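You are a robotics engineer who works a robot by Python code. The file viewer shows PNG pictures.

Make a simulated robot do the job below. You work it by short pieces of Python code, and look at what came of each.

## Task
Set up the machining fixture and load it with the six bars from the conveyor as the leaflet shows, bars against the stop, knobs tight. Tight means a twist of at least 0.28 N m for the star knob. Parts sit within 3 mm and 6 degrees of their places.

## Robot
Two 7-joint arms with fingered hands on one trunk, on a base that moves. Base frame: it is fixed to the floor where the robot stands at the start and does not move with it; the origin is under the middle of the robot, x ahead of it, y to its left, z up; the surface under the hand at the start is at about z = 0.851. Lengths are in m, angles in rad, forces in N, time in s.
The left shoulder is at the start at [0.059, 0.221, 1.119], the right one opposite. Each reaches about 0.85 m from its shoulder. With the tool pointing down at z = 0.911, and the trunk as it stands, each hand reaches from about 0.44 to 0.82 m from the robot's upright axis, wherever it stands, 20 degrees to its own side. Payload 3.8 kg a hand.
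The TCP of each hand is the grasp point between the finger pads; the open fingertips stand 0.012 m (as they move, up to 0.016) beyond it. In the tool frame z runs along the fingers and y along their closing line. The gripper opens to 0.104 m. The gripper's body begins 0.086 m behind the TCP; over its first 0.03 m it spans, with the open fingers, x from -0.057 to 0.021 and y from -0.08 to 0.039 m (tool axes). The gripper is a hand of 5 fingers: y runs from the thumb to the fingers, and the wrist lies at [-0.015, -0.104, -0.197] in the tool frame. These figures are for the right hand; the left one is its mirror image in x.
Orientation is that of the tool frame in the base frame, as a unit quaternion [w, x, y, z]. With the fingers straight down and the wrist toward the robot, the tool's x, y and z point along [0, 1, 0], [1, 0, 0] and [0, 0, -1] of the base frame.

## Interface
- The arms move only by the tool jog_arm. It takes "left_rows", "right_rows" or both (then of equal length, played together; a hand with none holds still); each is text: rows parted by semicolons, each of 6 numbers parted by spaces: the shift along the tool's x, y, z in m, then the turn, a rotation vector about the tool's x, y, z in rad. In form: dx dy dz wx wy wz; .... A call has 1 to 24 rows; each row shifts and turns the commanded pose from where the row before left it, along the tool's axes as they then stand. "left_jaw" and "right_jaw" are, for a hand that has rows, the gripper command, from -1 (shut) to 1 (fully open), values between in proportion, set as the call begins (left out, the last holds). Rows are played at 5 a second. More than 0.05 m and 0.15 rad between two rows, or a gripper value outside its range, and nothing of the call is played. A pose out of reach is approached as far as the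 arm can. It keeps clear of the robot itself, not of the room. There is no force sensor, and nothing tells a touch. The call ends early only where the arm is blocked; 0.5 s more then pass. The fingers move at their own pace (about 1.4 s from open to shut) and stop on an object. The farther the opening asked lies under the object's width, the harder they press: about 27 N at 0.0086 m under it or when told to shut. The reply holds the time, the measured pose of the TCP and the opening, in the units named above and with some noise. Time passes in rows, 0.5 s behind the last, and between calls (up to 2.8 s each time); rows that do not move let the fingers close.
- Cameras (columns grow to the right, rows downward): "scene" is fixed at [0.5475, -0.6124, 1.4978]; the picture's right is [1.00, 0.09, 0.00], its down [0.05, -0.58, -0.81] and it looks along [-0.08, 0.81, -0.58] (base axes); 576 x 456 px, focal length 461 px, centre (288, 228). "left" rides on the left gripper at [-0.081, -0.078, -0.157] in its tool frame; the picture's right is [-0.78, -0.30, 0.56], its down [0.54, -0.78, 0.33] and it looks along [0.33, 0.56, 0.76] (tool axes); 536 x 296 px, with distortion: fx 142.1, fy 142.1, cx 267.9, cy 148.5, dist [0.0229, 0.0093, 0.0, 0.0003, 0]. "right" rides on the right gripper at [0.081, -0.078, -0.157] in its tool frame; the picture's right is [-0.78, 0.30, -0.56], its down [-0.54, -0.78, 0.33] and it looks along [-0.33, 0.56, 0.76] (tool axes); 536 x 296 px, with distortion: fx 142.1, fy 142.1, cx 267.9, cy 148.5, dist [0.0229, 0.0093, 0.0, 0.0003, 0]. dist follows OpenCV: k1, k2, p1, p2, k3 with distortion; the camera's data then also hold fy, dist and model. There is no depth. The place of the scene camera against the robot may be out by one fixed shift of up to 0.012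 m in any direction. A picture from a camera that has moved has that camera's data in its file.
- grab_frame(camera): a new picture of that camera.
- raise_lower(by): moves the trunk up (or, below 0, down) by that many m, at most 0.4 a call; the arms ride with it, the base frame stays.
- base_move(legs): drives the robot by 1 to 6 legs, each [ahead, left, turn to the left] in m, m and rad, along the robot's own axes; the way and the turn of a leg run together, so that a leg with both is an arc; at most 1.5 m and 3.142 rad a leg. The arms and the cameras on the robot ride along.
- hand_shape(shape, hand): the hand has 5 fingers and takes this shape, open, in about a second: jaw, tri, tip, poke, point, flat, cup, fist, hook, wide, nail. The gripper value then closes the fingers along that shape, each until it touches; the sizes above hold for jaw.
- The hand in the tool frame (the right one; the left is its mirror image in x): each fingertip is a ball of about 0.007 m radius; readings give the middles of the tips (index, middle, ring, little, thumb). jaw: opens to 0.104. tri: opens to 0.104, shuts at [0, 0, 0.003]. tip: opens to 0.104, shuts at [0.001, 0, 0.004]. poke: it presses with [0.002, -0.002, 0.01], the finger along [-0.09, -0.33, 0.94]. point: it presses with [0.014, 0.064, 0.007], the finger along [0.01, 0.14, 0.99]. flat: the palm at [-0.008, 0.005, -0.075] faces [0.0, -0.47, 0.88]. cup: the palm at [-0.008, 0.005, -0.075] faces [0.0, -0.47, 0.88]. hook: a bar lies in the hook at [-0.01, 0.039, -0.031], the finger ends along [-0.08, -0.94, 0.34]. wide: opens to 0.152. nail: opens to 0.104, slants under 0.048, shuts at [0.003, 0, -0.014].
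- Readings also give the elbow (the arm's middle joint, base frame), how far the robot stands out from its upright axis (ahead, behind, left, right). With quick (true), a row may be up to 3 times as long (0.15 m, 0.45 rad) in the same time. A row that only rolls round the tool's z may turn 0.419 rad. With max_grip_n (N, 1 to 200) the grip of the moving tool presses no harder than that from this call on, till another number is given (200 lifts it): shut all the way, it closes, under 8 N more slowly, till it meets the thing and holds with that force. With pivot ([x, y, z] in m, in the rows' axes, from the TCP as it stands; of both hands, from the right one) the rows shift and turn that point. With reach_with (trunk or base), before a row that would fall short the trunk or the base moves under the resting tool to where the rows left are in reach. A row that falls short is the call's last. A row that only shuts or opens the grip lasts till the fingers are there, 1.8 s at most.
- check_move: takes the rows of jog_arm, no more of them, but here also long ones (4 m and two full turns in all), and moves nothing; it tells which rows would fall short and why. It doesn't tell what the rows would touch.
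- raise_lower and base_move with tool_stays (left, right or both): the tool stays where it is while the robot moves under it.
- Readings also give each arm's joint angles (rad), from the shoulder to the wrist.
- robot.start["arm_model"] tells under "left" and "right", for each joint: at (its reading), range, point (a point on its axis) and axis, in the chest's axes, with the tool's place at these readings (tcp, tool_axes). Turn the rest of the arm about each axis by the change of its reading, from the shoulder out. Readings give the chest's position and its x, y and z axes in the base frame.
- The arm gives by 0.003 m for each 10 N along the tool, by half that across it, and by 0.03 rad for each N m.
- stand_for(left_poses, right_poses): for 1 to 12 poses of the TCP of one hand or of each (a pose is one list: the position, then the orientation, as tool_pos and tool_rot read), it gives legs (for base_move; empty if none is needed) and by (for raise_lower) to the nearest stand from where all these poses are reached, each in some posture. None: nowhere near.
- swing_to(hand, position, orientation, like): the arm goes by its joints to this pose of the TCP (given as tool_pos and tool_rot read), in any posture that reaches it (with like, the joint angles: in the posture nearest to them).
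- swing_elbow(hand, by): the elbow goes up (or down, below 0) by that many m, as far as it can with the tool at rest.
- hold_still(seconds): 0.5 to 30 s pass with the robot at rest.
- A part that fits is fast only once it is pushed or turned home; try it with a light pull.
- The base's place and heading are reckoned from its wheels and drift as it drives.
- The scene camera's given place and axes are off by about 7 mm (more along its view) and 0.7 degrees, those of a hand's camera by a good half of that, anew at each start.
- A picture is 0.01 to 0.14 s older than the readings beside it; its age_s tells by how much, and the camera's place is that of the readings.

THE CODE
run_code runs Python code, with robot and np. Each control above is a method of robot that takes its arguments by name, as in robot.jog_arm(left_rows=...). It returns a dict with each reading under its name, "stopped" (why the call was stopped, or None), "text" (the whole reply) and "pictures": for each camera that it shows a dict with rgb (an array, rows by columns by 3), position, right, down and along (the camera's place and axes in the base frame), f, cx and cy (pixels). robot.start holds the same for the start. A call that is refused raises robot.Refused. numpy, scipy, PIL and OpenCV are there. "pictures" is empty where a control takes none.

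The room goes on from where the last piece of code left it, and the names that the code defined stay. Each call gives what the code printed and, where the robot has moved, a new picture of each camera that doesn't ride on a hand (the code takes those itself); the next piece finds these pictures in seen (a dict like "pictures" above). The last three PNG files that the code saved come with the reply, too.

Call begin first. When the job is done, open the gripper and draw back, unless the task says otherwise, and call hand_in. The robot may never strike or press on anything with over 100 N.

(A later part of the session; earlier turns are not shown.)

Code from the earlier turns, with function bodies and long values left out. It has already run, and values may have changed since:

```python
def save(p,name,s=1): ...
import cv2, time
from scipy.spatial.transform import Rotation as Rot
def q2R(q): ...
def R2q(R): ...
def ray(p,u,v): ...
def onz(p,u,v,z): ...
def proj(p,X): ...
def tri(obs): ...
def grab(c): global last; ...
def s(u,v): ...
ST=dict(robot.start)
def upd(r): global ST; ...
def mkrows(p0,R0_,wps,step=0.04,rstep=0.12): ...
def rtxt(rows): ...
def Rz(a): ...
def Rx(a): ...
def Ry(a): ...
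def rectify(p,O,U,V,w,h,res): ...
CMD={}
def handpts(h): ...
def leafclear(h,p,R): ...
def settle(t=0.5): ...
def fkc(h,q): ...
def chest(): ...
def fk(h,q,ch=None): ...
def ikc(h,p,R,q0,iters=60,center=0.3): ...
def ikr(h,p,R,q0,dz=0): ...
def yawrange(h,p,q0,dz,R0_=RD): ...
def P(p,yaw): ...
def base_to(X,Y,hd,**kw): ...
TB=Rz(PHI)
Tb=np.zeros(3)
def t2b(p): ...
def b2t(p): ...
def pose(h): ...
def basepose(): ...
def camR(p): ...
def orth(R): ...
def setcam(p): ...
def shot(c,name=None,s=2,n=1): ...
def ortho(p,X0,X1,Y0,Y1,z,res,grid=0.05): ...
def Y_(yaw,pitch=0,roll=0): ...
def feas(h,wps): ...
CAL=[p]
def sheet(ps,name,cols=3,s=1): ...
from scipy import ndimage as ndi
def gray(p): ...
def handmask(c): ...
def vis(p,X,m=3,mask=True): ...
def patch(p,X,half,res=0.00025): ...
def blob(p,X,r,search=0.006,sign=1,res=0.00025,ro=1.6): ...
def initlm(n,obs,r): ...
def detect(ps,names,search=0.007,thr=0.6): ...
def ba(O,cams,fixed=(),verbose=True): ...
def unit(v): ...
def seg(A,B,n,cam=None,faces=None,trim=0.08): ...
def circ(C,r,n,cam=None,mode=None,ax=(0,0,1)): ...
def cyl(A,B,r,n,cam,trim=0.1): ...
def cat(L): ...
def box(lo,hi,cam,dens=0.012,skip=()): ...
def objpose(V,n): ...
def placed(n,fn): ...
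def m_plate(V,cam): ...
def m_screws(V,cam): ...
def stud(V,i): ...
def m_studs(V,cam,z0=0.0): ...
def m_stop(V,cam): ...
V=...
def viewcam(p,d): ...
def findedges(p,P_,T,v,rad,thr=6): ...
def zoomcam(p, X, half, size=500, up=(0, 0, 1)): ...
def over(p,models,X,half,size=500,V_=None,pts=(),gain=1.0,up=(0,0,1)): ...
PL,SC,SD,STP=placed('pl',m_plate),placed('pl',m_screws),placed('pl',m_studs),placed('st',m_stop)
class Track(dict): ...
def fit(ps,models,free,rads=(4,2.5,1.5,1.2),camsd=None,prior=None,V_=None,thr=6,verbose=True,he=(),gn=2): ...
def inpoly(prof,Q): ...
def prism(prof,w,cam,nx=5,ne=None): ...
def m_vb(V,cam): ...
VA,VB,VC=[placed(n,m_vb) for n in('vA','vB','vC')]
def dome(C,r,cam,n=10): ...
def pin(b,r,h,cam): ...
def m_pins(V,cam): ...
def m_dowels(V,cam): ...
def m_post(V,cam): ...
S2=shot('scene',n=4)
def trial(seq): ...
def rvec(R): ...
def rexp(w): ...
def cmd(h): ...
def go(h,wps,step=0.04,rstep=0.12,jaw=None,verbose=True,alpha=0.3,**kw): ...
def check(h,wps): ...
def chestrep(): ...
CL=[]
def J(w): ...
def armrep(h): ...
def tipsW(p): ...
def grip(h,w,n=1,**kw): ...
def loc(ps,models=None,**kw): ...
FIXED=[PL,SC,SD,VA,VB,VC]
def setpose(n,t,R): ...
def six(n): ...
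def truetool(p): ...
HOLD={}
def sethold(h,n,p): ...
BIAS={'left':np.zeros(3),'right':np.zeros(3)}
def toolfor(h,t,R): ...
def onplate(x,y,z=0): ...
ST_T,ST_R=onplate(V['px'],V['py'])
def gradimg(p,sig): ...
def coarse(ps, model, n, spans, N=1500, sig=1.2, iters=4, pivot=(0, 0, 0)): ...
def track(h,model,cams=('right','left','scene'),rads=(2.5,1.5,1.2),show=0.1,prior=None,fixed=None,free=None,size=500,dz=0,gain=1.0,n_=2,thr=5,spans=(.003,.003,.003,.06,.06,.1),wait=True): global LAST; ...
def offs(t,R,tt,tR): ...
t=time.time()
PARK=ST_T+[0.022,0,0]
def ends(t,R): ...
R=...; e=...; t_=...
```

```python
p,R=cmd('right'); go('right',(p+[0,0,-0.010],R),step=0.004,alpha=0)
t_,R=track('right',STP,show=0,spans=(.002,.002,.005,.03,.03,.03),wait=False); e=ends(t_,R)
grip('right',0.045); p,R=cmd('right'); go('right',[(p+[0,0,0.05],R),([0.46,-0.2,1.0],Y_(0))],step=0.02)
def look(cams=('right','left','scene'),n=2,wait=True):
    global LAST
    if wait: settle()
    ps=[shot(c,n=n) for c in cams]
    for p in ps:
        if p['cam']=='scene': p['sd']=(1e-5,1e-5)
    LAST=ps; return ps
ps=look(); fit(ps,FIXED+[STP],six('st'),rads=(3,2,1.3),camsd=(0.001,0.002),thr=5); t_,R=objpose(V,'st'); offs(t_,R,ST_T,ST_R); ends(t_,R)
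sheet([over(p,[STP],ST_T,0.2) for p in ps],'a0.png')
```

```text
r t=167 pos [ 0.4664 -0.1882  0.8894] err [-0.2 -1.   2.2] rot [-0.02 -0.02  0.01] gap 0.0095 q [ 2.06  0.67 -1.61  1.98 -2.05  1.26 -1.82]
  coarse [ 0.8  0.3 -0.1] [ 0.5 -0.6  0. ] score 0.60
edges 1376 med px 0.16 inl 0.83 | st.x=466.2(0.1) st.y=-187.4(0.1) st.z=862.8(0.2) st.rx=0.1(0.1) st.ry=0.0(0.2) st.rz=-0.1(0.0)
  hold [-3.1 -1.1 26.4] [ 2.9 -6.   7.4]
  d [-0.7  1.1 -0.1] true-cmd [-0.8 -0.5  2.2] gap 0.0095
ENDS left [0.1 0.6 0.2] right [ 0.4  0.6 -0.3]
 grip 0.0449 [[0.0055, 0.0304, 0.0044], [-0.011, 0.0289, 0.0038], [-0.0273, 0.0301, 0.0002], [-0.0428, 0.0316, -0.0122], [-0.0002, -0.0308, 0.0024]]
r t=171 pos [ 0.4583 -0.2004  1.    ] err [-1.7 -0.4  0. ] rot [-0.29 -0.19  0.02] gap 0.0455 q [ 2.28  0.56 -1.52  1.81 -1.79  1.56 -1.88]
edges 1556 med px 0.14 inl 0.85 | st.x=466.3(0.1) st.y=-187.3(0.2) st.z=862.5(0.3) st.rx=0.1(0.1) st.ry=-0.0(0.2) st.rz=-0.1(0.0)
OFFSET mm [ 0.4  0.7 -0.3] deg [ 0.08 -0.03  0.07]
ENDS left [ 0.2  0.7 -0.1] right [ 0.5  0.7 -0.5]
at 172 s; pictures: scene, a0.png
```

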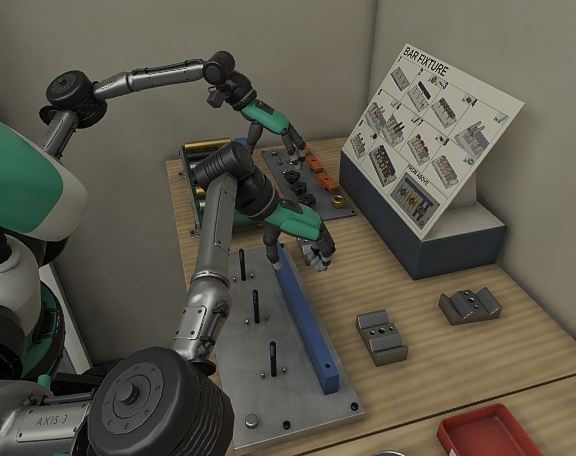

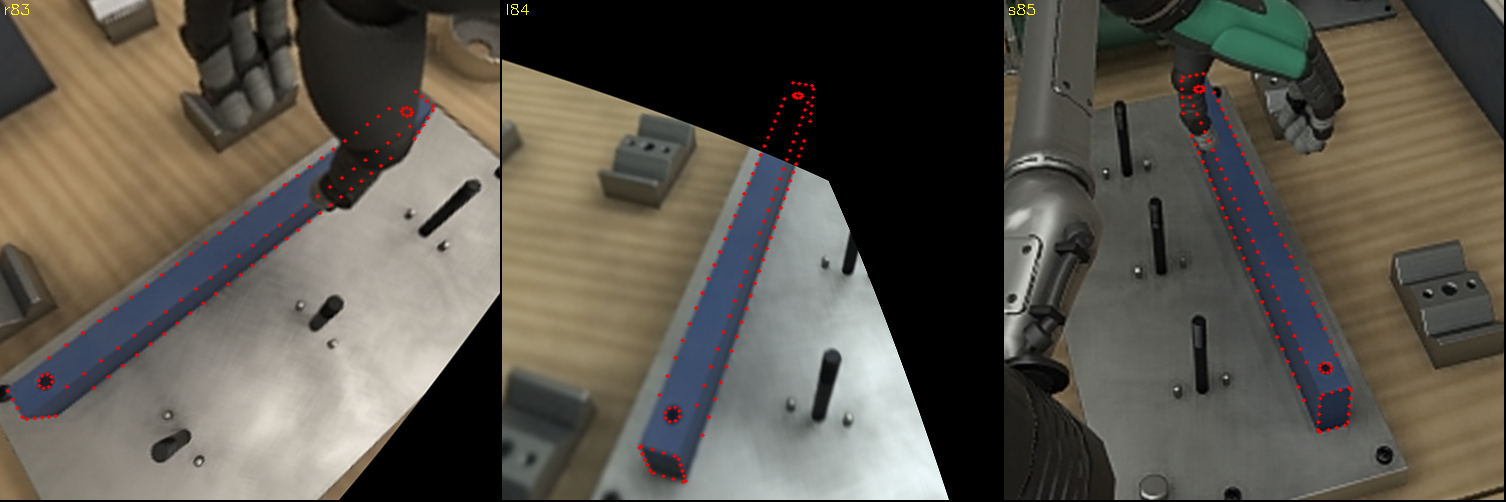

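```python
FIXED=[PL,SC,SD,STP,VA,VB,VC]
def base_to(X,Y,hd,**kw):
    x,y,th=ST['robot x, y, heading']; d=t2b([X,Y,0])-[x,y,0]; d=Rz(-np.degrees(th))@d
    dth=np.radians(hd-basepose()[2]); legs=[]
    if np.hypot(d[0],d[1])>0.003: legs.append([float(d[0]),float(d[1]),0.0])
    if abs(dth)>0.005: legs.append([0.0,0.0,float(dth)])
    if kw.pop('turn_first',False) and len(legs)==2:
        d2=Rz(-np.degrees(dth))@d; legs=[legs[1],[float(d2[0]),float(d2[1]),0.0]]
    r=upd(robot.base_move(legs=legs,**kw)); settle(1.0); CMD.clear(); print('base',basepose(),'t',ST['clock']); return r
def reloc(cams=('right','left'),models=None,apply=True,rads=(7,5,3,2,1.3)):
    global TB,Tb
    ps=look(cams); fit(ps,models or FIXED,[],rads=rads,camsd=(0.008,0.008,0.002,0.002,0.002,0.012),thr=5,verbose=2)
    yaw=np.mean([p['d'][5] for p in ps]); c=np.mean([p['tool'][0] for p in ps],0); d=np.mean([p['d'][:3] for p in ps],0); d[2]=0
    if apply:
        # true = c + Rz(yaw)(old-c) + d
        Rm=Rz(np.degrees(yaw)); TBn=TB@Rm.T; Tb=Tb+TB@c-TBn@(c+d); TB=TBn; CMD.clear()
        for h in BIAS: BIAS[h]=np.zeros(3)
    print('reloc',(d*1e3).round(1),np.degrees(yaw).round(2)); return ps
go('right',([0.44,-0.27,1.03],Y_(0)),jaw=1); go('left',([0.44,0.02,1.05],Y_(-10)))
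base_to(-0.06,-0.08,0); armrep('left'); ps=reloc()
sheet([over(p,FIXED,[0.45,-0.12,0.87],0.22) for p in ps],'a0.png')
```

```text
r t=172 pos [ 0.443  -0.269   1.0288] err [ 3.   1.  -1.2] rot [ 0.    0.   -0.24] gap 0.1015 q [ 2.31  0.77 -1.46  1.91 -1.72  1.6  -2.  ]
l t=174 pos [0.4393 0.0156 1.0508] err [-0.7 -4.4  0.8] rot [0.4  0.22 0.18] gap 0.1038 q [-0.22  2.22  1.01  1.89  1.82 -1.2   0.71]
base [-0.0599 -0.08    0.1735] t 177.0
  l elbow [0.145 0.356 1.188] wrist [0.377 0.131 1.25 ]
edges 1005 med px 0.12 inl 0.87 | 
86 right [0.2 0.4 0.4] [-0.07 -0.07  0.12]
87 left [-1.5  0.8 -0.6] [-0.04 -0.03  0.11]
reloc [-0.6  0.6  0. ] 0.12
at 178 s; pictures: scene, a0.png
```

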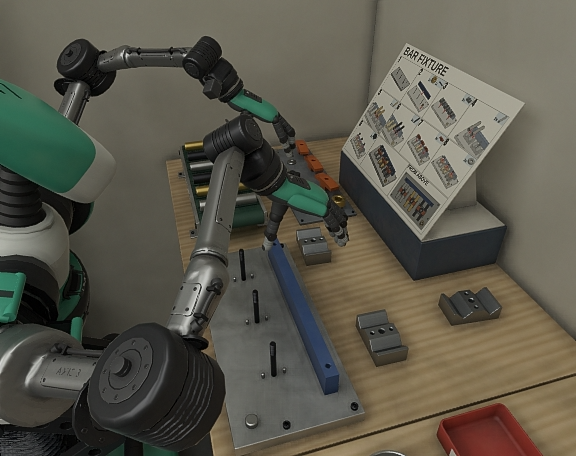

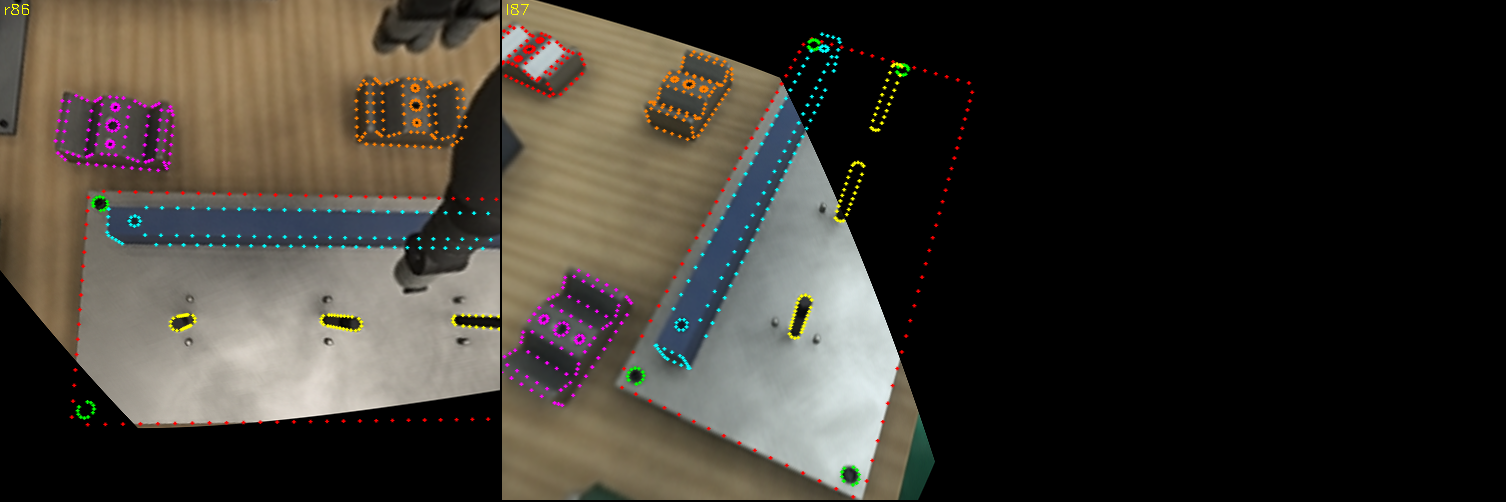

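```python
CT=[]
for v in [([0.60,0.20,0.96],Y_(0)),([0.62,0.28,0.95],Y_(-10)),([0.63,0.36,0.95],Y_(10)),([0.63,0.42,0.94],Y_(15,0,-10)),([0.61,0.34,0.94],Y_(50,0,0)),([0.58,0.25,0.95],Y_(20,15,0))]:
    if not feas('left',[v]): continue
    go('left',v,jaw=J(0.06),step=0.03); armrep('left'); settle(); CT.append(shot('left',n=4))
sheet(CT,'a0.png')
save(np.vstack([ortho(CT[i],0.56,0.73,0.08,0.53,0.872,0.0003) for i in(0,2,3)]),'a1.png')
```

```text
l t=179 pos [0.6014 0.1983 0.9598] err [ 1.4 -1.7 -0.2] rot [ 0.03  0.16 -0.12] gap 0.0612 q [-0.49  2.29  0.86  1.53  1.71 -0.98  0.6 ]
  l elbow [0.194 0.344 1.158] wrist [0.496 0.212 1.158]
l t=181 pos [0.6205 0.278  0.9501] err [ 0.5 -2.   0.1] rot [-0.24 -0.27  0.14] gap 0.0612 q [-0.61  2.2   0.93  1.3   1.9  -0.95  0.08]
  l elbow [0.194 0.361 1.126] wrist [0.519 0.312 1.147]
l t=183 pos [0.6329 0.359  0.9472] err [ 2.9 -1.  -2.8] rot [ 0.07 -0.09 -0.04] gap 0.0612 q [-0.6   2.23  0.84  1.15  1.8  -0.96  0.32]
  l elbow [0.199 0.357 1.129] wrist [0.528 0.354 1.145]
l t=184 pos [0.6294 0.4193 0.9407] err [-0.6 -0.7  0.7] rot [-0.24  0.09 -0.08] gap 0.0612 q [-0.7   2.16  0.92  0.94  1.99 -0.96  0.16]
  l elbow [0.195 0.369 1.106] wrist [0.516 0.441 1.133]
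l t=186 pos [0.6085 0.3409 0.941 ] err [-1.5  0.9  1. ] rot [ 0.1  -0.06  0.4 ] gap 0.0611 q [-0.49  2.37  0.67  1.32  1.54 -1.22  1.29]
  l elbow [0.207 0.33  1.161] wrist [0.53  0.269 1.138]
l t=188 pos [0.5794 0.25   0.9485] err [-0.6  0.  -1.5] rot [ 0.11  0.13 -0.19] gap 0.0611 q [-0.26  2.17  0.61  1.87  1.15 -0.97  1.3 ]
  l elbow [0.148 0.372 1.159] wrist [0.432 0.211 1.113]
at 189 s; pictures: scene, a0.png, a1.png
```

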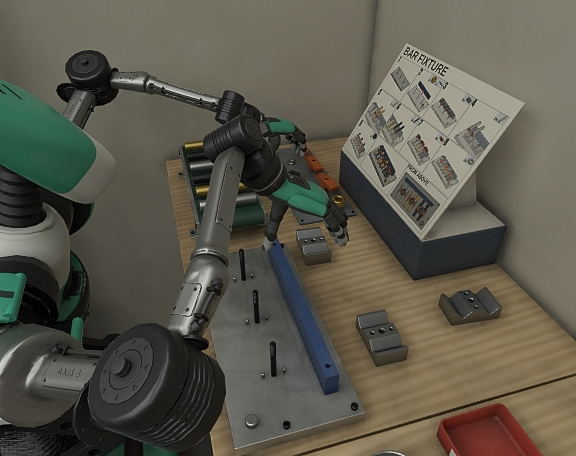

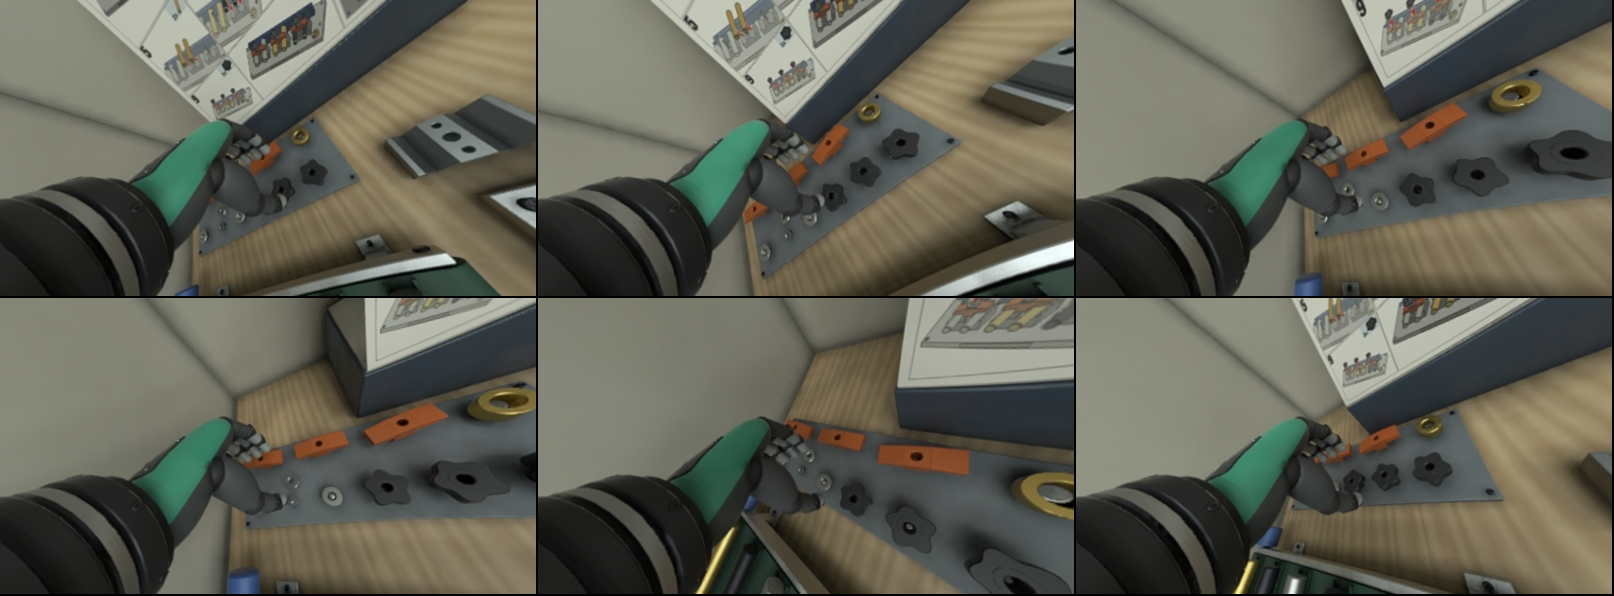

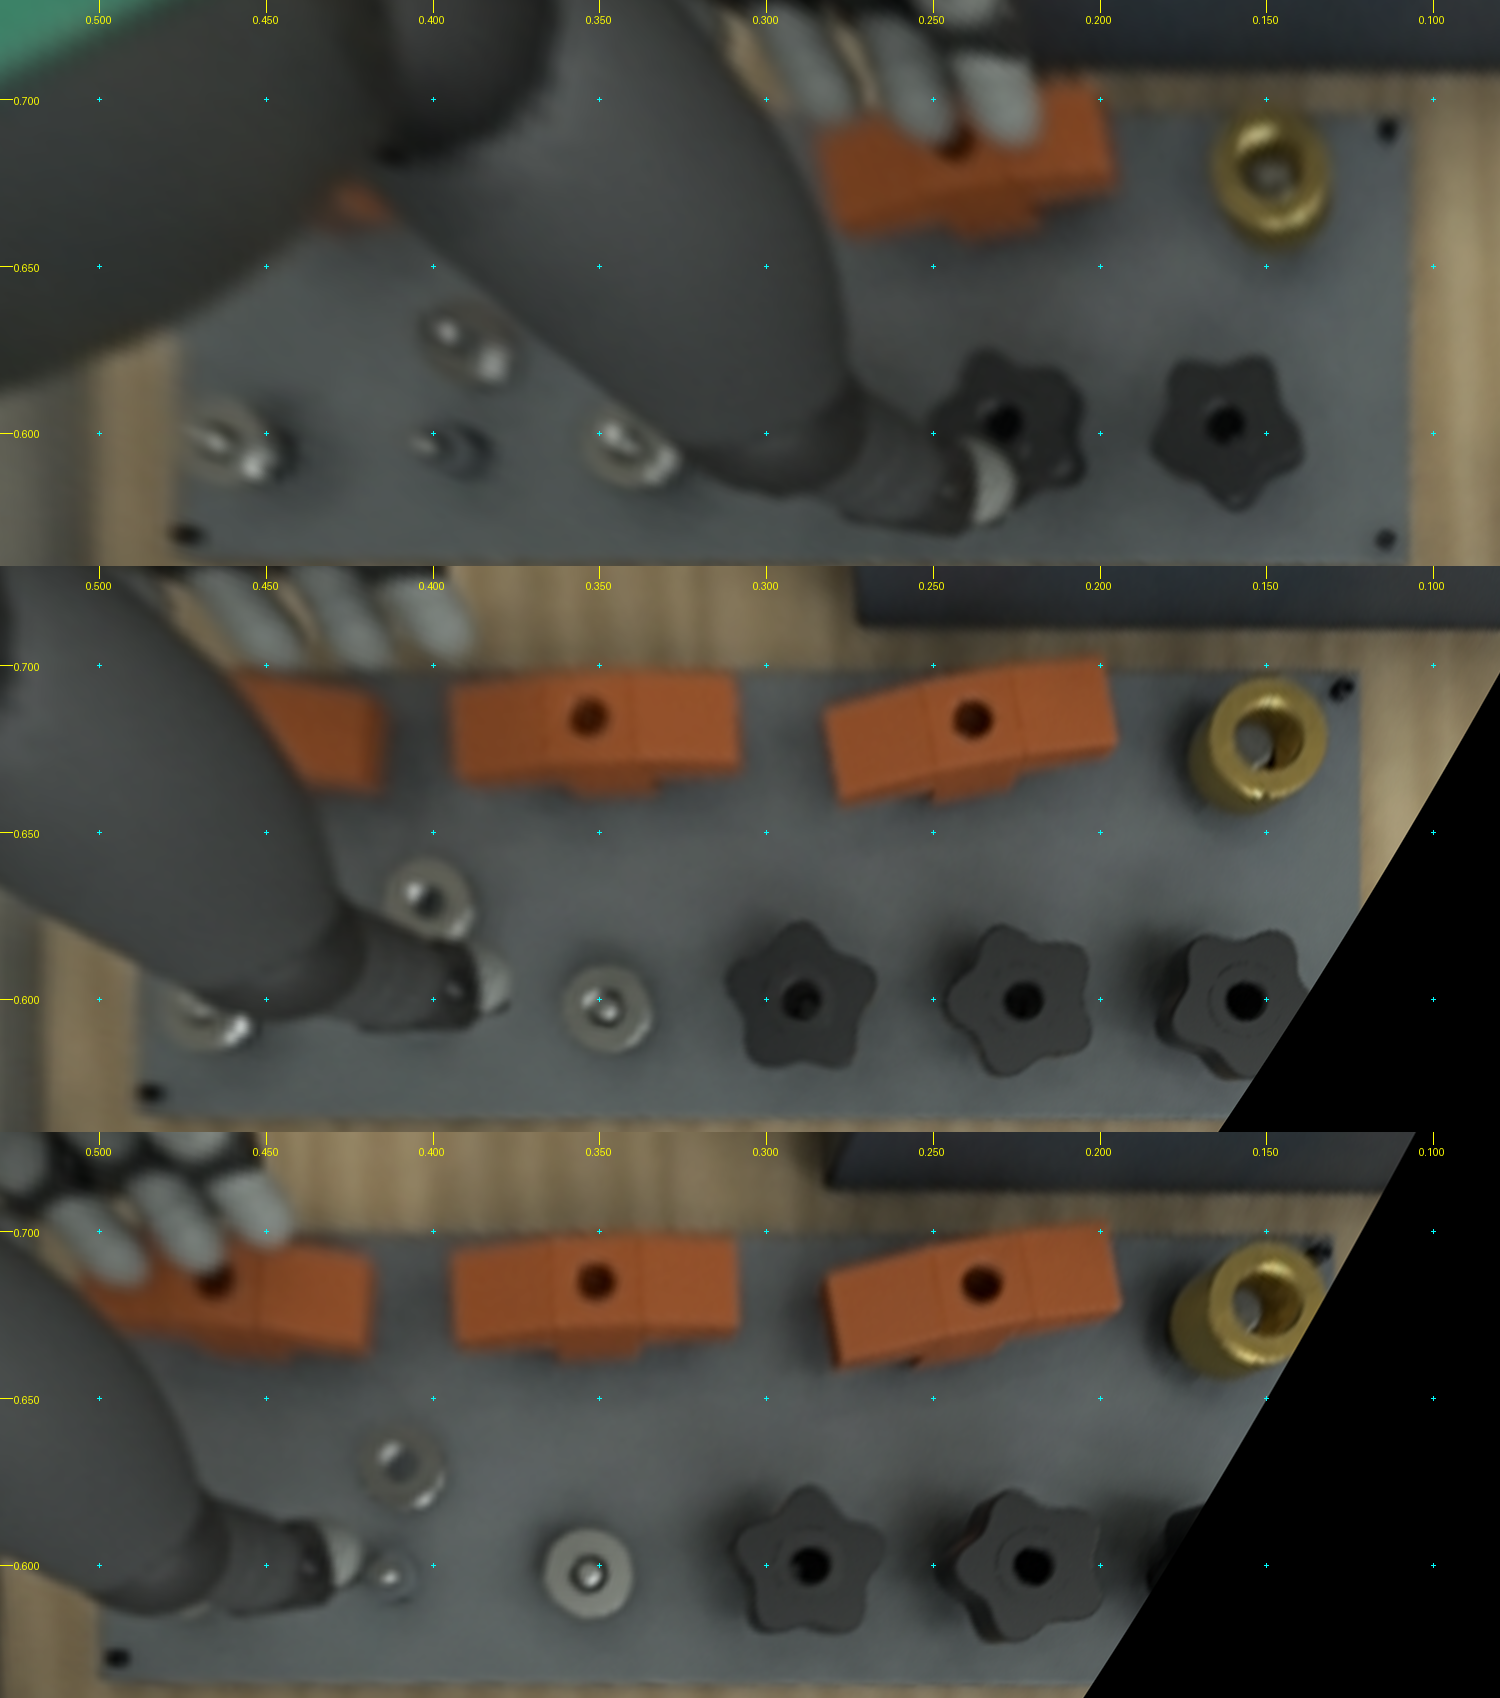

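```python
def m_tray(V,cam):
    w,l=V['tw']/2,V['tl']/2; L=[]
    for A,B,n in[((w,-l,0),(w,l,0),24),((-w,-l,0),(-w,l,0),24),((-w,l,0),(w,l,0),12),((-w,-l,0),(w,-l,0),12)]: L.append(seg(A,B,n,trim=0.04))
    for sx in(1,-1):
        for sy in(1,-1): L+=[circ((sx*(w-V['tsi']),sy*(l-V['tsi']),0.002),0.0035,8,cam,'back'),circ((sx*(w-V['tsi']),sy*(l-V['tsi']),0),0.0035,8,cam,'front')]
    return cat(L)
def m_lbox(V,cam):
    l,h=V['bl']/2,V['bh']
    return cat([seg((0,-l,0),(0,l,0),24),seg((0,l,0),(0,l,h),8),seg((0,-l,0),(0,-l,h),8),seg((0,-l,h),(0,l,h),24),seg((0,-l,0),(0.17,-l,0),10,cam,[(0,-1,0)]),seg((0,l,0),(0.17,l,0),10,cam,[(0,1,0)])])
def tube(ro,ri,h,cam,n=20):
    L=[cyl((0,0,0),(0,0,h),ro,3,cam,trim=0.25),circ((0,0,0),ro,n,cam,'front'),circ((0,0,h),ro,n),circ((0,0,h),ri,12)]
    return cat(L)
def m_ring(V,cam): return tube(V['go'],V['gi'],V['gh'],cam)
V.update({'tr.x':0.642,'tr.y':0.308,'tr.z':0.846,'tr.rz':0,'tw':0.148,'tl':0.398,'tsi':0.007,'lb.x':0.73,'lb.y':0.056,'lb.z':0.842,'lb.rz':0,'bl':0.412,'bh':0.1,
 'rg.x':0.680,'rg.y':0.149,'rg.z':0.846,'go':0.0175,'gi':0.010,'gh':0.02})
TR,LB,RG=placed('tr',m_tray),placed('lb',m_lbox),placed('rg',m_ring)
ps=CT+CL+[CAL[i] for i in(0,5,6,7)]+[S2]; S2['sd']=(1e-5,1e-5)
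fit(ps,[TR,LB,RG],'tr.x tr.y tr.z tr.rz tw tl lb.x lb.y lb.z lb.rz bl bh rg.x rg.y rg.z gh'.split(),rads=(6,4,3),thr=4)
fit(ps,[TR,LB,RG,PL,SC,SD,VA],'tr.x tr.y tr.z tr.rz tw tl tsi lb.x lb.y lb.z lb.rz bl bh rg.x rg.y rg.z go gi gh'.split(),rads=(2.5,2,1.5),thr=4,camsd=(0.0008,0.0015))
ims=[over(p,[TR,LB,RG],X,hf,size=400,gain=g) for p,X,hf,g in[(CT[2],[0.68,0.149,0.86],0.05,1.5),(CT[3],[0.66,0.3,0.86],0.2,1.5),(S2,[0.66,0.2,0.86],0.12,1.5),(CAL[0],[0.66,0.15,0.86],0.08,1.5)]]
ims+=[over(p,[],X,hf,size=400,gain=g) for p,X,hf,g in[(CAL[0],[0.602,0.16,0.865],0.04,2.5),(CAL[0],[0.68,0.23,0.865],0.06,1.5),(CT[0],[0.6,0.42,0.86],0.06,2),(S2,[0.61,0.4,0.86],0.07,2)]]
sheet(ims,'a0.png',cols=4)
```

```text
edges 2608 med px 0.31 inl 0.58 | tr.x=640.6(0.1) tr.y=313.6(0.1) tr.z=844.5(0.1) tr.rz=0.2(0.0) tw=152.8(0.1) tl=413.3(0.3) lb.x=732.0(0.1) lb.y=60.8(0.1) lb.z=841.3(0.2) lb.rz=0.1(0.0) bl=425.6(0.2) bh=102.0(0.1) rg.x=679.4(0.1) rg.y=149.6(0.1) rg.z=856.2(0.2) gh=14.3(0.2)
edges 5494 med px 0.15 inl 0.84 | tr.x=642.2(0.1) tr.y=315.0(0.3) tr.z=842.9(0.2) tr.rz=0.0(0.0) tw=154.9(0.2) tl=418.6(0.5) tsi=8.6(0.1) lb.x=732.8(0.2) lb.y=61.6(0.1) lb.z=840.9(0.2) lb.rz=-0.1(0.0) bl=426.6(0.3) bh=102.1(0.1) rg.x=681.3(0.1) rg.y=149.8(0.1) rg.z=854.8(0.3) go=17.6(0.1) gi=9.8(0.1) gh=15.0(0.3)
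at 189 s; pictures: a0.png
```

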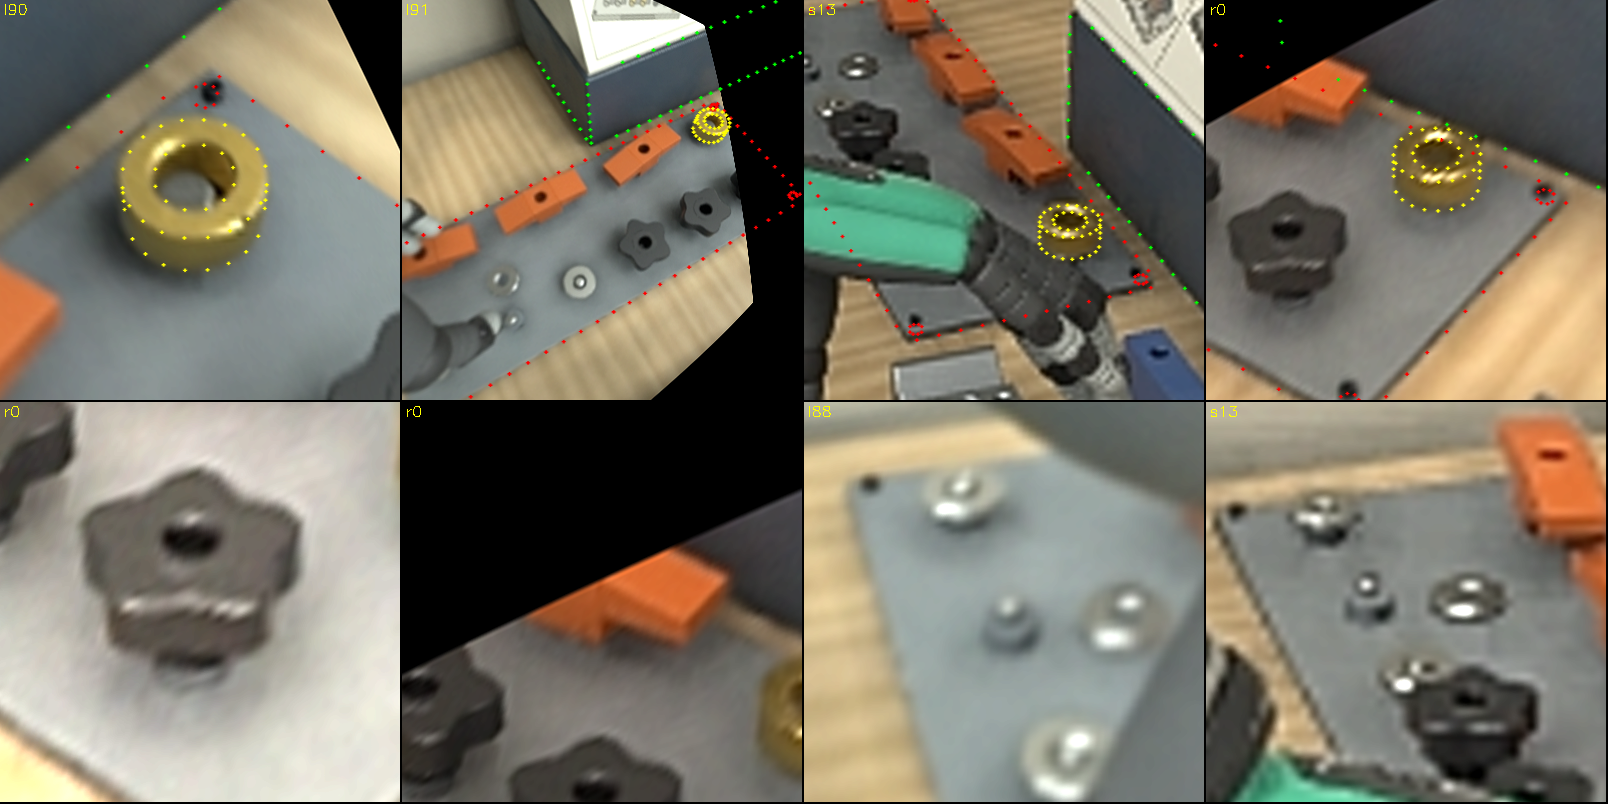

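```python
def m_tray(V,cam):
    w,l=V['tw']/2,V['tl']/2; L=[]
    for A,B,n,N in[((w,-l),(w,l),24,(1,0,0)),((-w,-l),(-w,l),24,(-1,0,0)),((-w,l),(w,l),12,(0,1,0)),((-w,-l),(w,-l),12,(0,-1,0))]:
        z=-V['tt'] if (cam-[*A,0])@N>0 else 0; L.append(seg((*A,z),(*B,z),n,trim=0.04))
    for sx in(1,-1):
        for sy in(1,-1): L+=[circ((sx*(w-V['tsi']),sy*(l-V['tsi']),0.002),0.003,8,cam,'back'),circ((sx*(w-V['tsi']),sy*(l-V['tsi']),0),0.003,8,cam,'front')]
    return cat(L)
V['tt']=0.004; V['tr.z']=0.846; TR=placed('tr',m_tray)
fit(ps,[TR,LB,RG,PL,SC,SD,VA],'tr.x tr.y tr.z tr.rz tt tw tl tsi lb.x lb.y lb.z lb.rz bl bh rg.x rg.y rg.z go gi gh'.split(),rads=(2.5,2,1.5),thr=4,camsd=(0.0008,0.0015))
go('left',([0.50,0.12,1.02],Y_(-10)))
go('right',([0.52,-0.22,1.0],Y_(10)))
ims=[];ims2=[]
for sh in['tri','tip','nail']:
    upd(robot.hand_shape(shape=sh,hand='right')); print(sh)
    for w in[0.05,0.03]:
        grip('right',w)
    a,b=look(('scene','left'),n=1); X=pose('right')[0]+[0,0,0.03]
    ims.append(over(a,[],X,0.09,size=400,pts=pose('right')[0]+np.array(ST['right_fingertips'])@pose('right')[1].T,gain=1.5)); ims2.append(over(b,[],X,0.09,size=400,gain=1.5))
    grip('right',0.012)
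sheet(ims+ims2,'a0.png')
```

```text
edges 5501 med px 0.14 inl 0.87 | tr.x=640.5(0.1) tr.y=310.7(0.2) tr.z=848.8(0.2) tr.rz=-0.1(0.0) tt=7.7(0.2) tw=149.8(0.2) tl=408.2(0.5) tsi=8.0(0.1) lb.x=732.6(0.2) lb.y=61.3(0.1) lb.z=841.1(0.2) lb.rz=-0.1(0.0) bl=426.1(0.3) bh=101.9(0.1) rg.x=680.7(0.1) rg.y=149.2(0.1) rg.z=855.6(0.3) go=17.5(0.1) gi=9.8(0.1) gh=15.1(0.3)
l t=191 pos [0.4996 0.1207 1.0183] err [-0.4  0.7 -1.7] rot [ 0.21 -0.14 -0.11] gap 0.0611 q [-0.18  2.23  0.84  1.88  1.81 -1.07  0.65]
r t=191 pos [ 0.519  -0.2184  1.0031] err [-1.   1.6  3.1] rot [ 0.25  0.06 -0.04] gap 0.0983 q [ 2.21  0.86 -1.46  1.83 -1.73  1.42 -2.32]
tri
 grip 0.0483 [[0.009, 0.0311, 0.0043], [-0.0096, 0.0317, 0.0042], [-0.0249, -0.0067, -0.0563], [-0.0355, -0.0082, -0.0621], [-0.0006, -0.0322, 0.0024]]
 grip 0.0305 [[0.0084, 0.021, 0.004], [-0.0094, 0.0218, 0.0044], [-0.0252, -0.0071, -0.0552], [-0.0355, -0.0082, -0.0621], [0.0, -0.0217, 0.0029]]
 grip 0.012 [[0.0077, 0.0108, 0.0031], [-0.009, 0.0112, 0.0028], [-0.0254, -0.0082, -0.0561], [-0.0363, -0.0081, -0.0633], [-0.0003, -0.01, 0.002]]
tip
 grip 0.0485 [[-0.0002, 0.0317, 0.0039], [-0.0081, -0.0035, -0.047], [-0.0249, -0.0067, -0.0566], [-0.0353, -0.0079, -0.0621], [0.0001, -0.0322, 0.0041]]
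 grip 0.028 [[0.0007, 0.0211, 0.0042], [-0.0086, -0.0043, -0.0474], [-0.0254, -0.0065, -0.0549], [-0.0353, -0.0079, -0.0621], [0.0004, -0.0226, 0.003]]
 grip 0.0119 [[0.0019, 0.0067, 0.0017], [-0.0095, -0.0046, -0.0489], [-0.0249, -0.0069, -0.0574], [-0.036, -0.0076, -0.0632], [0.0006, -0.0076, 0.0014]]
nail
 grip 0.0503 [[0.0014, 0.0322, -0.011], [-0.0095, -0.0032, -0.0467], [-0.0247, -0.0069, -0.0549], [-0.0358, -0.0075, -0.0612], [0.0015, -0.0308, -0.0124]]
 grip 0.0302 [[0.0022, 0.0207, -0.0138], [-0.0095, -0.0032, -0.0467], [-0.025, -0.0076, -0.0554], [-0.0358, -0.0075, -0.0612], [0.0026, -0.0224, -0.0152]]
 grip 0.011 [[0.0042, 0.0097, -0.0152], [-0.0092, -0.0047, -0.0487], [-0.0256, -0.0078, -0.0562], [-0.0363, -0.0085, -0.0634], [0.003, -0.0125, -0.0159]]
at 209 s; pictures: scene, a0.png
```

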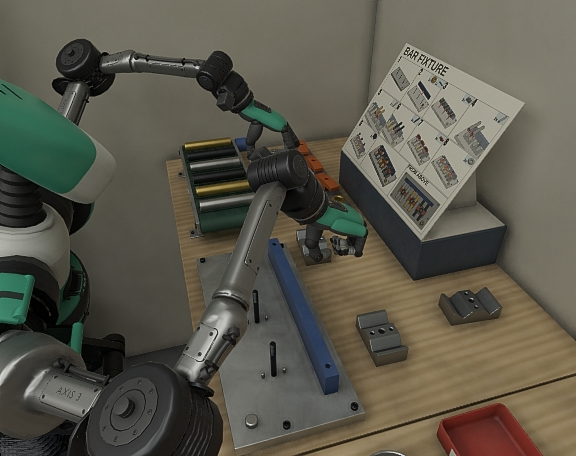

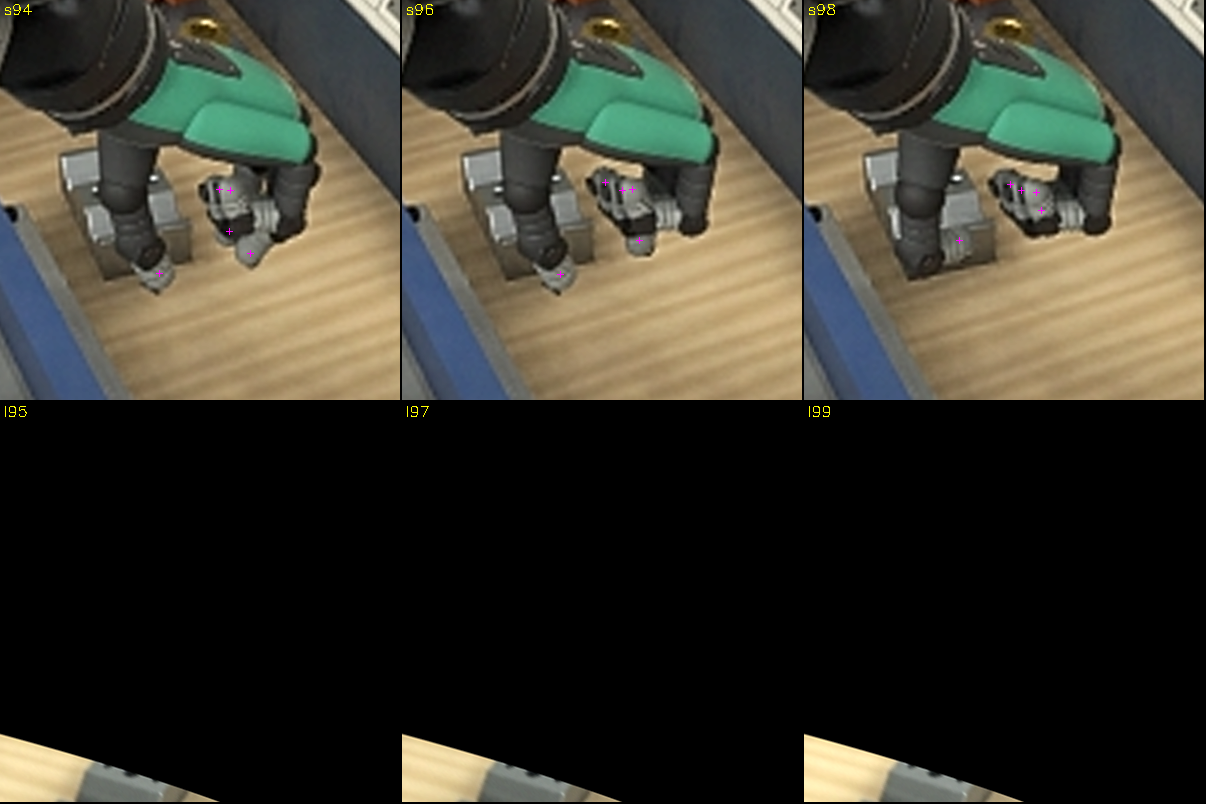

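```python
upd(robot.hand_shape(shape='tri',hand='right')); upd(robot.hand_shape(shape='tri',hand='left'))
sheet([ortho(CAL[i],-1.0,0.8,-2.2,0.2,0.0,0.004,grid=0.25) for i in(9,10)],'a0.png',cols=2)
g=objpose(V,'rg')[0]
for yw in(60,70): print(check('left',[([0.62,0.16,0.95],Y_(yw)),(g+[0,0,0.06],Y_(yw)),(g+[0,0,0.013],Y_(yw))])[:220])
```

```text
left hand would fall short: row 3, 4, 5 (row 3: joint 2 at its end (1 is at the shoulder); short by 0.01 m and 0.087 rad; another posture of the arm reaches the last pose; with reach_with the robot looks for a place from
left hand would fall short: row 3, 4, 5 (row 3: joint 2 at its end (1 is at the shoulder); short by 0.022 m and 0.209 rad; another posture of the arm reaches the last pose; with reach_with the robot looks for a place fro
at 211 s; pictures: scene, a0.png
```

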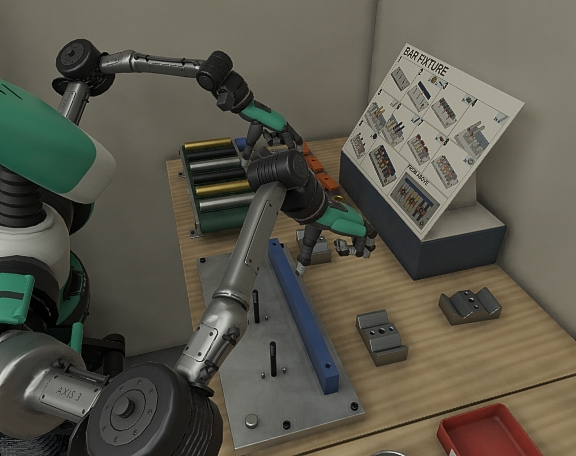

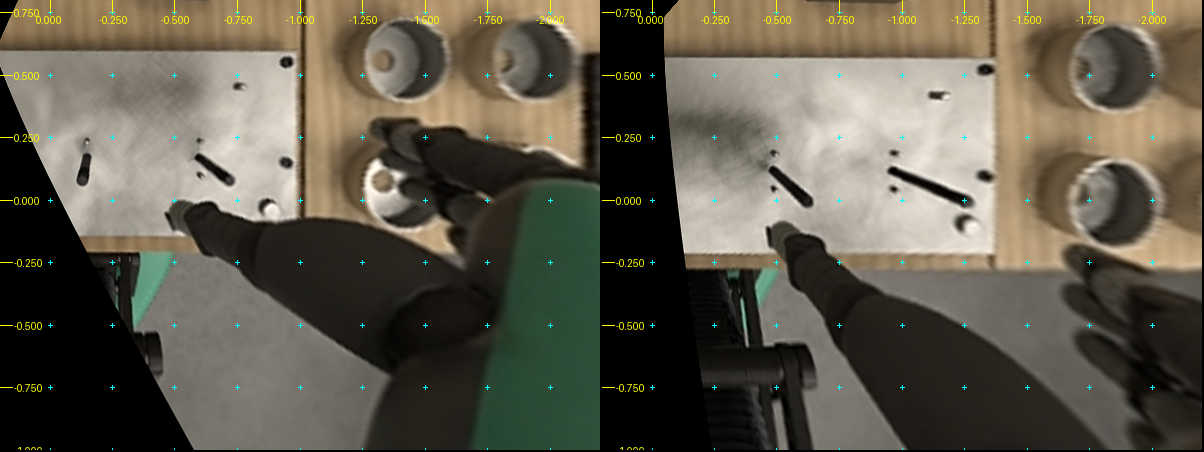

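```python
def ikw(h,p,R,q0,**kw):
    c,C=chest(); return ikc(h,C.T@(t2b(p)-c),C.T@TB@R,q0,**kw)
def fkw(h,q):
    p,R,pts,_=fk(h,q); return b2t(p),TB.T@R,np.array([b2t(x) for x in pts])
qB=np.array([2.2,0.8,1.5,1.85,1.75,-1.4,2.0])
pt,Rt=np.array([0.48,0.10,1.08]),Y_(0)
qa=np.array(ST['left_joint angles'])
for seed in [qB,[2.2,0.8,-1.5,1.85,1.75,-1.4,0.6],[2.2,0.8,-2,1.85,-1.4,1.4,-2.3]]:
    q,e,m,_=ikw('left',pt,Rt,seed); print(q.round(2),round(e,4),m.min().round(2),fkw('left',q)[2][3])
qr=np.array(ST['right_joint angles'])
for sg in [(1,1,-1,1,-1,-1,-1),(1,1,1,1,1,1,1)]:
    print(fkc('left',qr*sg)[0],fkc('right',qr)[0])
print(qa)
```

```text
[ 2.26  0.89 -1.26  1.82  1.44 -1.71  0.89] 0.0 0.3 [0.2185 0.3493 1.1074]
[ 2.35  0.91 -1.38  1.82  1.49 -1.66  0.89] 0.0 0.35 [0.2091 0.3518 1.1202]
[ 2.39  0.91 -1.42  1.82 -1.64  1.63 -2.24] 0.0 0.37 [0.2053 0.3524 1.1253]
[-0.2525  0.5999  0.0975] [ 0.5085 -0.1379  0.1257]
[0.5085 0.1376 0.1256] [ 0.5085 -0.1379  0.1257]
[-0.185  2.232  0.841  1.878  1.812 -1.07   0.656]
at 211 s; pictures: none, as the robot has not moved
```

```python
def preview(h,q1):
    q0=np.array(ST[h+'_joint angles']); A=[]
    for t in np.linspace(0,1,21):
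        p,R,pts=fkw(h,q0+t*(np.array(q1)-q0)); A.append(np.vstack([p+handpts(h)@R.T,pts[3],pts[5]]))
    A=np.array(A); print(' hand min',A[:,:-2].min((0,1)).round(3),'max',A[:,:-2].max((0,1)).round(3),'elbow min',A[:,-2].min(0).round(3),'max',A[:,-2].max(0).round(3))
def swing(h,p,R,like):
    r=upd(robot.swing_to(hand=h,position=[float(x) for x in t2b(p)],orientation=R2q(TB@R),like=[float(x) for x in like])); settle(); CMD.pop(h,None)
    print(h,pose(h)[0],np.array(ST[h+'_joint angles']).round(2),'t',ST['clock']); armrep(h); return r
go('right',([0.47,-0.33,1.06],Y_(0))); go('left',([0.46,0.10,1.12],Y_(0)))
base_to(-0.06,-0.15,0)
pt,Rt=pose('left')[0].round(2),Y_(0)
q,e,m,_=ikw('left',pt,Rt,[2.35,0.91,-1.38,1.82,1.49,-1.66,0.89]); print(pt,q.round(2),e); preview('left',q)
```

```text
r t=212 pos [ 0.4682 -0.3318  1.0602] err [-1.8 -1.8  0.2] rot [0.03 0.16 0.13] gap 0.098 q [ 2.31  1.13 -1.37  1.92 -1.65  1.61 -2.37]
l t=214 pos [0.4607 0.1016 1.1181] err [ 0.7  1.6 -1.9] rot [ 0.    0.   -0.12] gap 0.1037 q [-0.04  2.35  0.94  1.78  1.94 -1.32  0.81]
base [-0.0607 -0.1501 -0.339 ] t 216.4
[0.46 0.03 1.12] [ 2.43  0.89 -1.36  1.78  1.55 -1.73  0.89] 2.7734065902921866e-16
 hand min [ 0.281 -0.08   1.041] max [0.545 0.378 1.339] elbow min [0.018 0.26  1.03 ] max [0.204 0.362 1.229]
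at 216 s; pictures: scene
```

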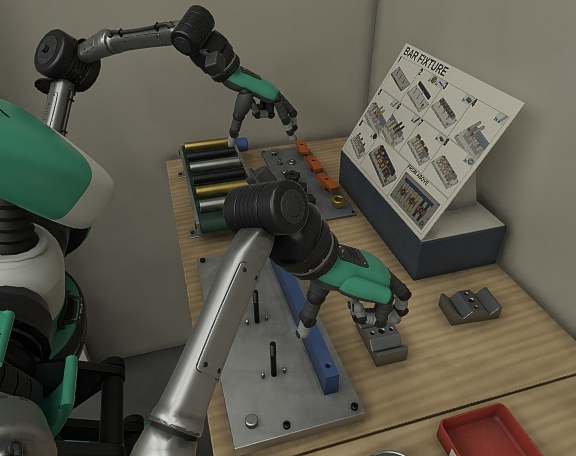

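```python
try:
    r=swing('left',pt,Rt,q)
except robot.Refused as ex: print('refused',ex)
base_to(-0.03,-0.09,0); ps=reloc()
for yw in(60,70): print(check('left',[([0.62,0.16,0.95],Y_(yw)),(g+[0,0,0.06],Y_(yw)),(g+[0,0,0.013],Y_(yw))])[:220])
```

```text
refused it found no way there; nothing moved
base [-0.0291 -0.088   0.3485] t 219.3
edges 996 med px 0.14 inl 0.85 | 
100 right [0.6 1.3 0.1] [ 0.02 -0.01 -0.06]
101 left [ 0.8  0.9 -1.9] [0.01 0.04 0.  ]
reloc [0.7 1.1 0. ] -0.03
left hand would fall short: row 4, 5 (row 4: joint 2 at its end (1 is at the shoulder); short by 0.046 m and 0.0 rad; another posture of the arm reaches the last pose; with reach_with the robot looks for a place from whi
left hand would fall short: row 4, 5 (row 4: joint 2 at its end (1 is at the shoulder); short by 0.072 m and 0.0 rad; another posture of the arm reaches the last pose; with reach_with the robot looks for a place from whi
at 220 s; pictures: scene
```

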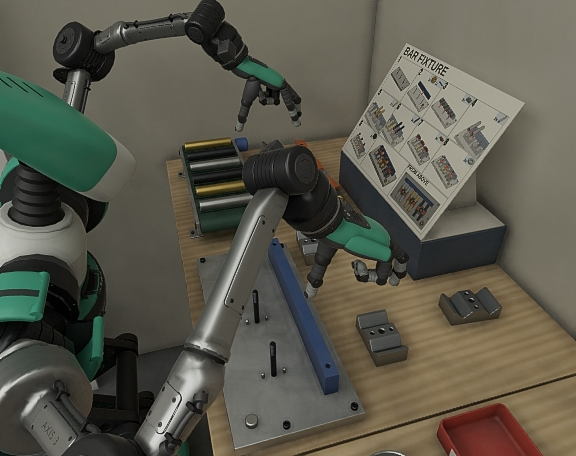

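```python
def jswing(h,q1,n=4):
    q0=np.array(ST[h+'_joint angles']); q1=np.array(q1)
    for t in np.linspace(0,1,n+1)[1:]:
        qq=q0+t*(q1-q0); p,R,_=fkw(h,qq); swing(h,p,R,qq)
preview('left',q)
jswing('left',q,4)
for yw in(60,70): print(check('left',[([0.62,0.16,0.95],Y_(yw)),(g+[0,0,0.06],Y_(yw)),(g+[0,0,0.013],Y_(yw))])[:220])
```

```text
hand min [ 0.309 -0.015  1.04 ] max [0.574 0.444 1.338] elbow min [0.045 0.324 1.029] max [0.232 0.425 1.229]
left [0.4489 0.3024 1.1441] [ 0.65  2.08  0.24  1.78  1.94 -1.34  0.8 ] t 222.2
  l elbow [0.037 0.383 1.175] wrist [0.319 0.314 1.329]
left [0.4502 0.3261 1.0848] [ 0.9   1.97 -0.16  1.78  2.06 -1.23  0.75] t 224.1
  l elbow [0.023 0.403 1.13 ] wrist [0.325 0.387 1.26 ]
left [0.4903 0.2084 1.0773] [ 1.92  1.32 -1.02  1.8   1.69 -1.51  0.86] t 227.6
  l elbow [0.15  0.408 1.068] wrist [0.392 0.295 1.26 ]
left [0.4796 0.0928 1.1502] [ 2.39  0.88 -1.32  1.78  1.53 -1.74  0.89] t 229.8
  l elbow [0.225 0.341 1.163] wrist [0.369 0.109 1.346]
every row is in reach
left fingertips at the last pose, as now bent (base frame): [[0.593, 0.45, 0.866], [0.576, 0.452, 0.865], [0.55, 0.389, 0.924], [0.539, 0.39, 0.93], [0.567, 0.333, 0.867]]
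every row is in reach
left fingertips at the last pose, as now bent (base frame): [[0.583, 0.452, 0.866], [0.565, 0.451, 0.865], [0.551, 0.385, 0.924], [0.54, 0.383, 0.93], [0.578, 0.332, 0.867]]
at 230 s; pictures: scene
```

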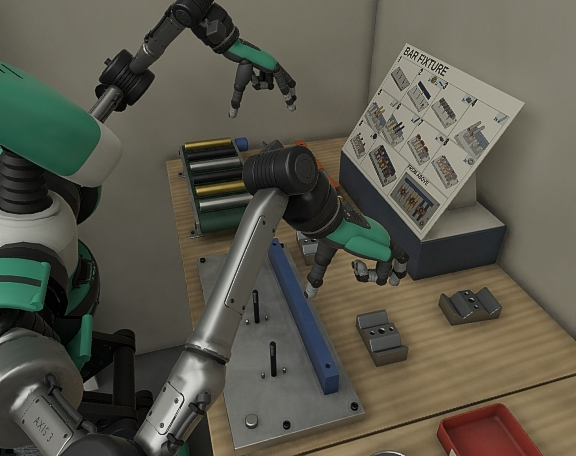

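```python
def m_bar(V,cam):
    r,l=V['br'],V['bln']/2; L=[cyl((-l,0,0),(l,0,0),r,10,cam,trim=0.06)]
    for s_ in(1,-1):
        P_,T,v=circ((s_*l,0,0),r-0.0003,12,cam,None,ax=(1,0,0)); N=P_-[s_*l,0,0]; d=cam-P_
        v=((d*N).sum(1)>0)|(s_*d[:,0]>0); L.append((P_,T,v))
    return cat(L)
go('left',([0.44,0.22,1.06],Y_(20)),jaw=J(0.05)); pa=look(('left',),n=3)[0]
sheet([ortho(p,0.28,0.52,0.08,0.52,0.92,0.0006) for p in(CL[6],pa,S2,CAL[5])],'a0.png',cols=2)
```

```text
l t=231 pos [0.44   0.2199 1.0595] err [ 0.  -0.1 -0.5] rot [ 0.08 -0.08 -0.33] gap 0.0479 q [ 2.27  1.31 -1.32  2.1   1.41 -1.79  1.03]
at 232 s; pictures: scene, a0.png
```

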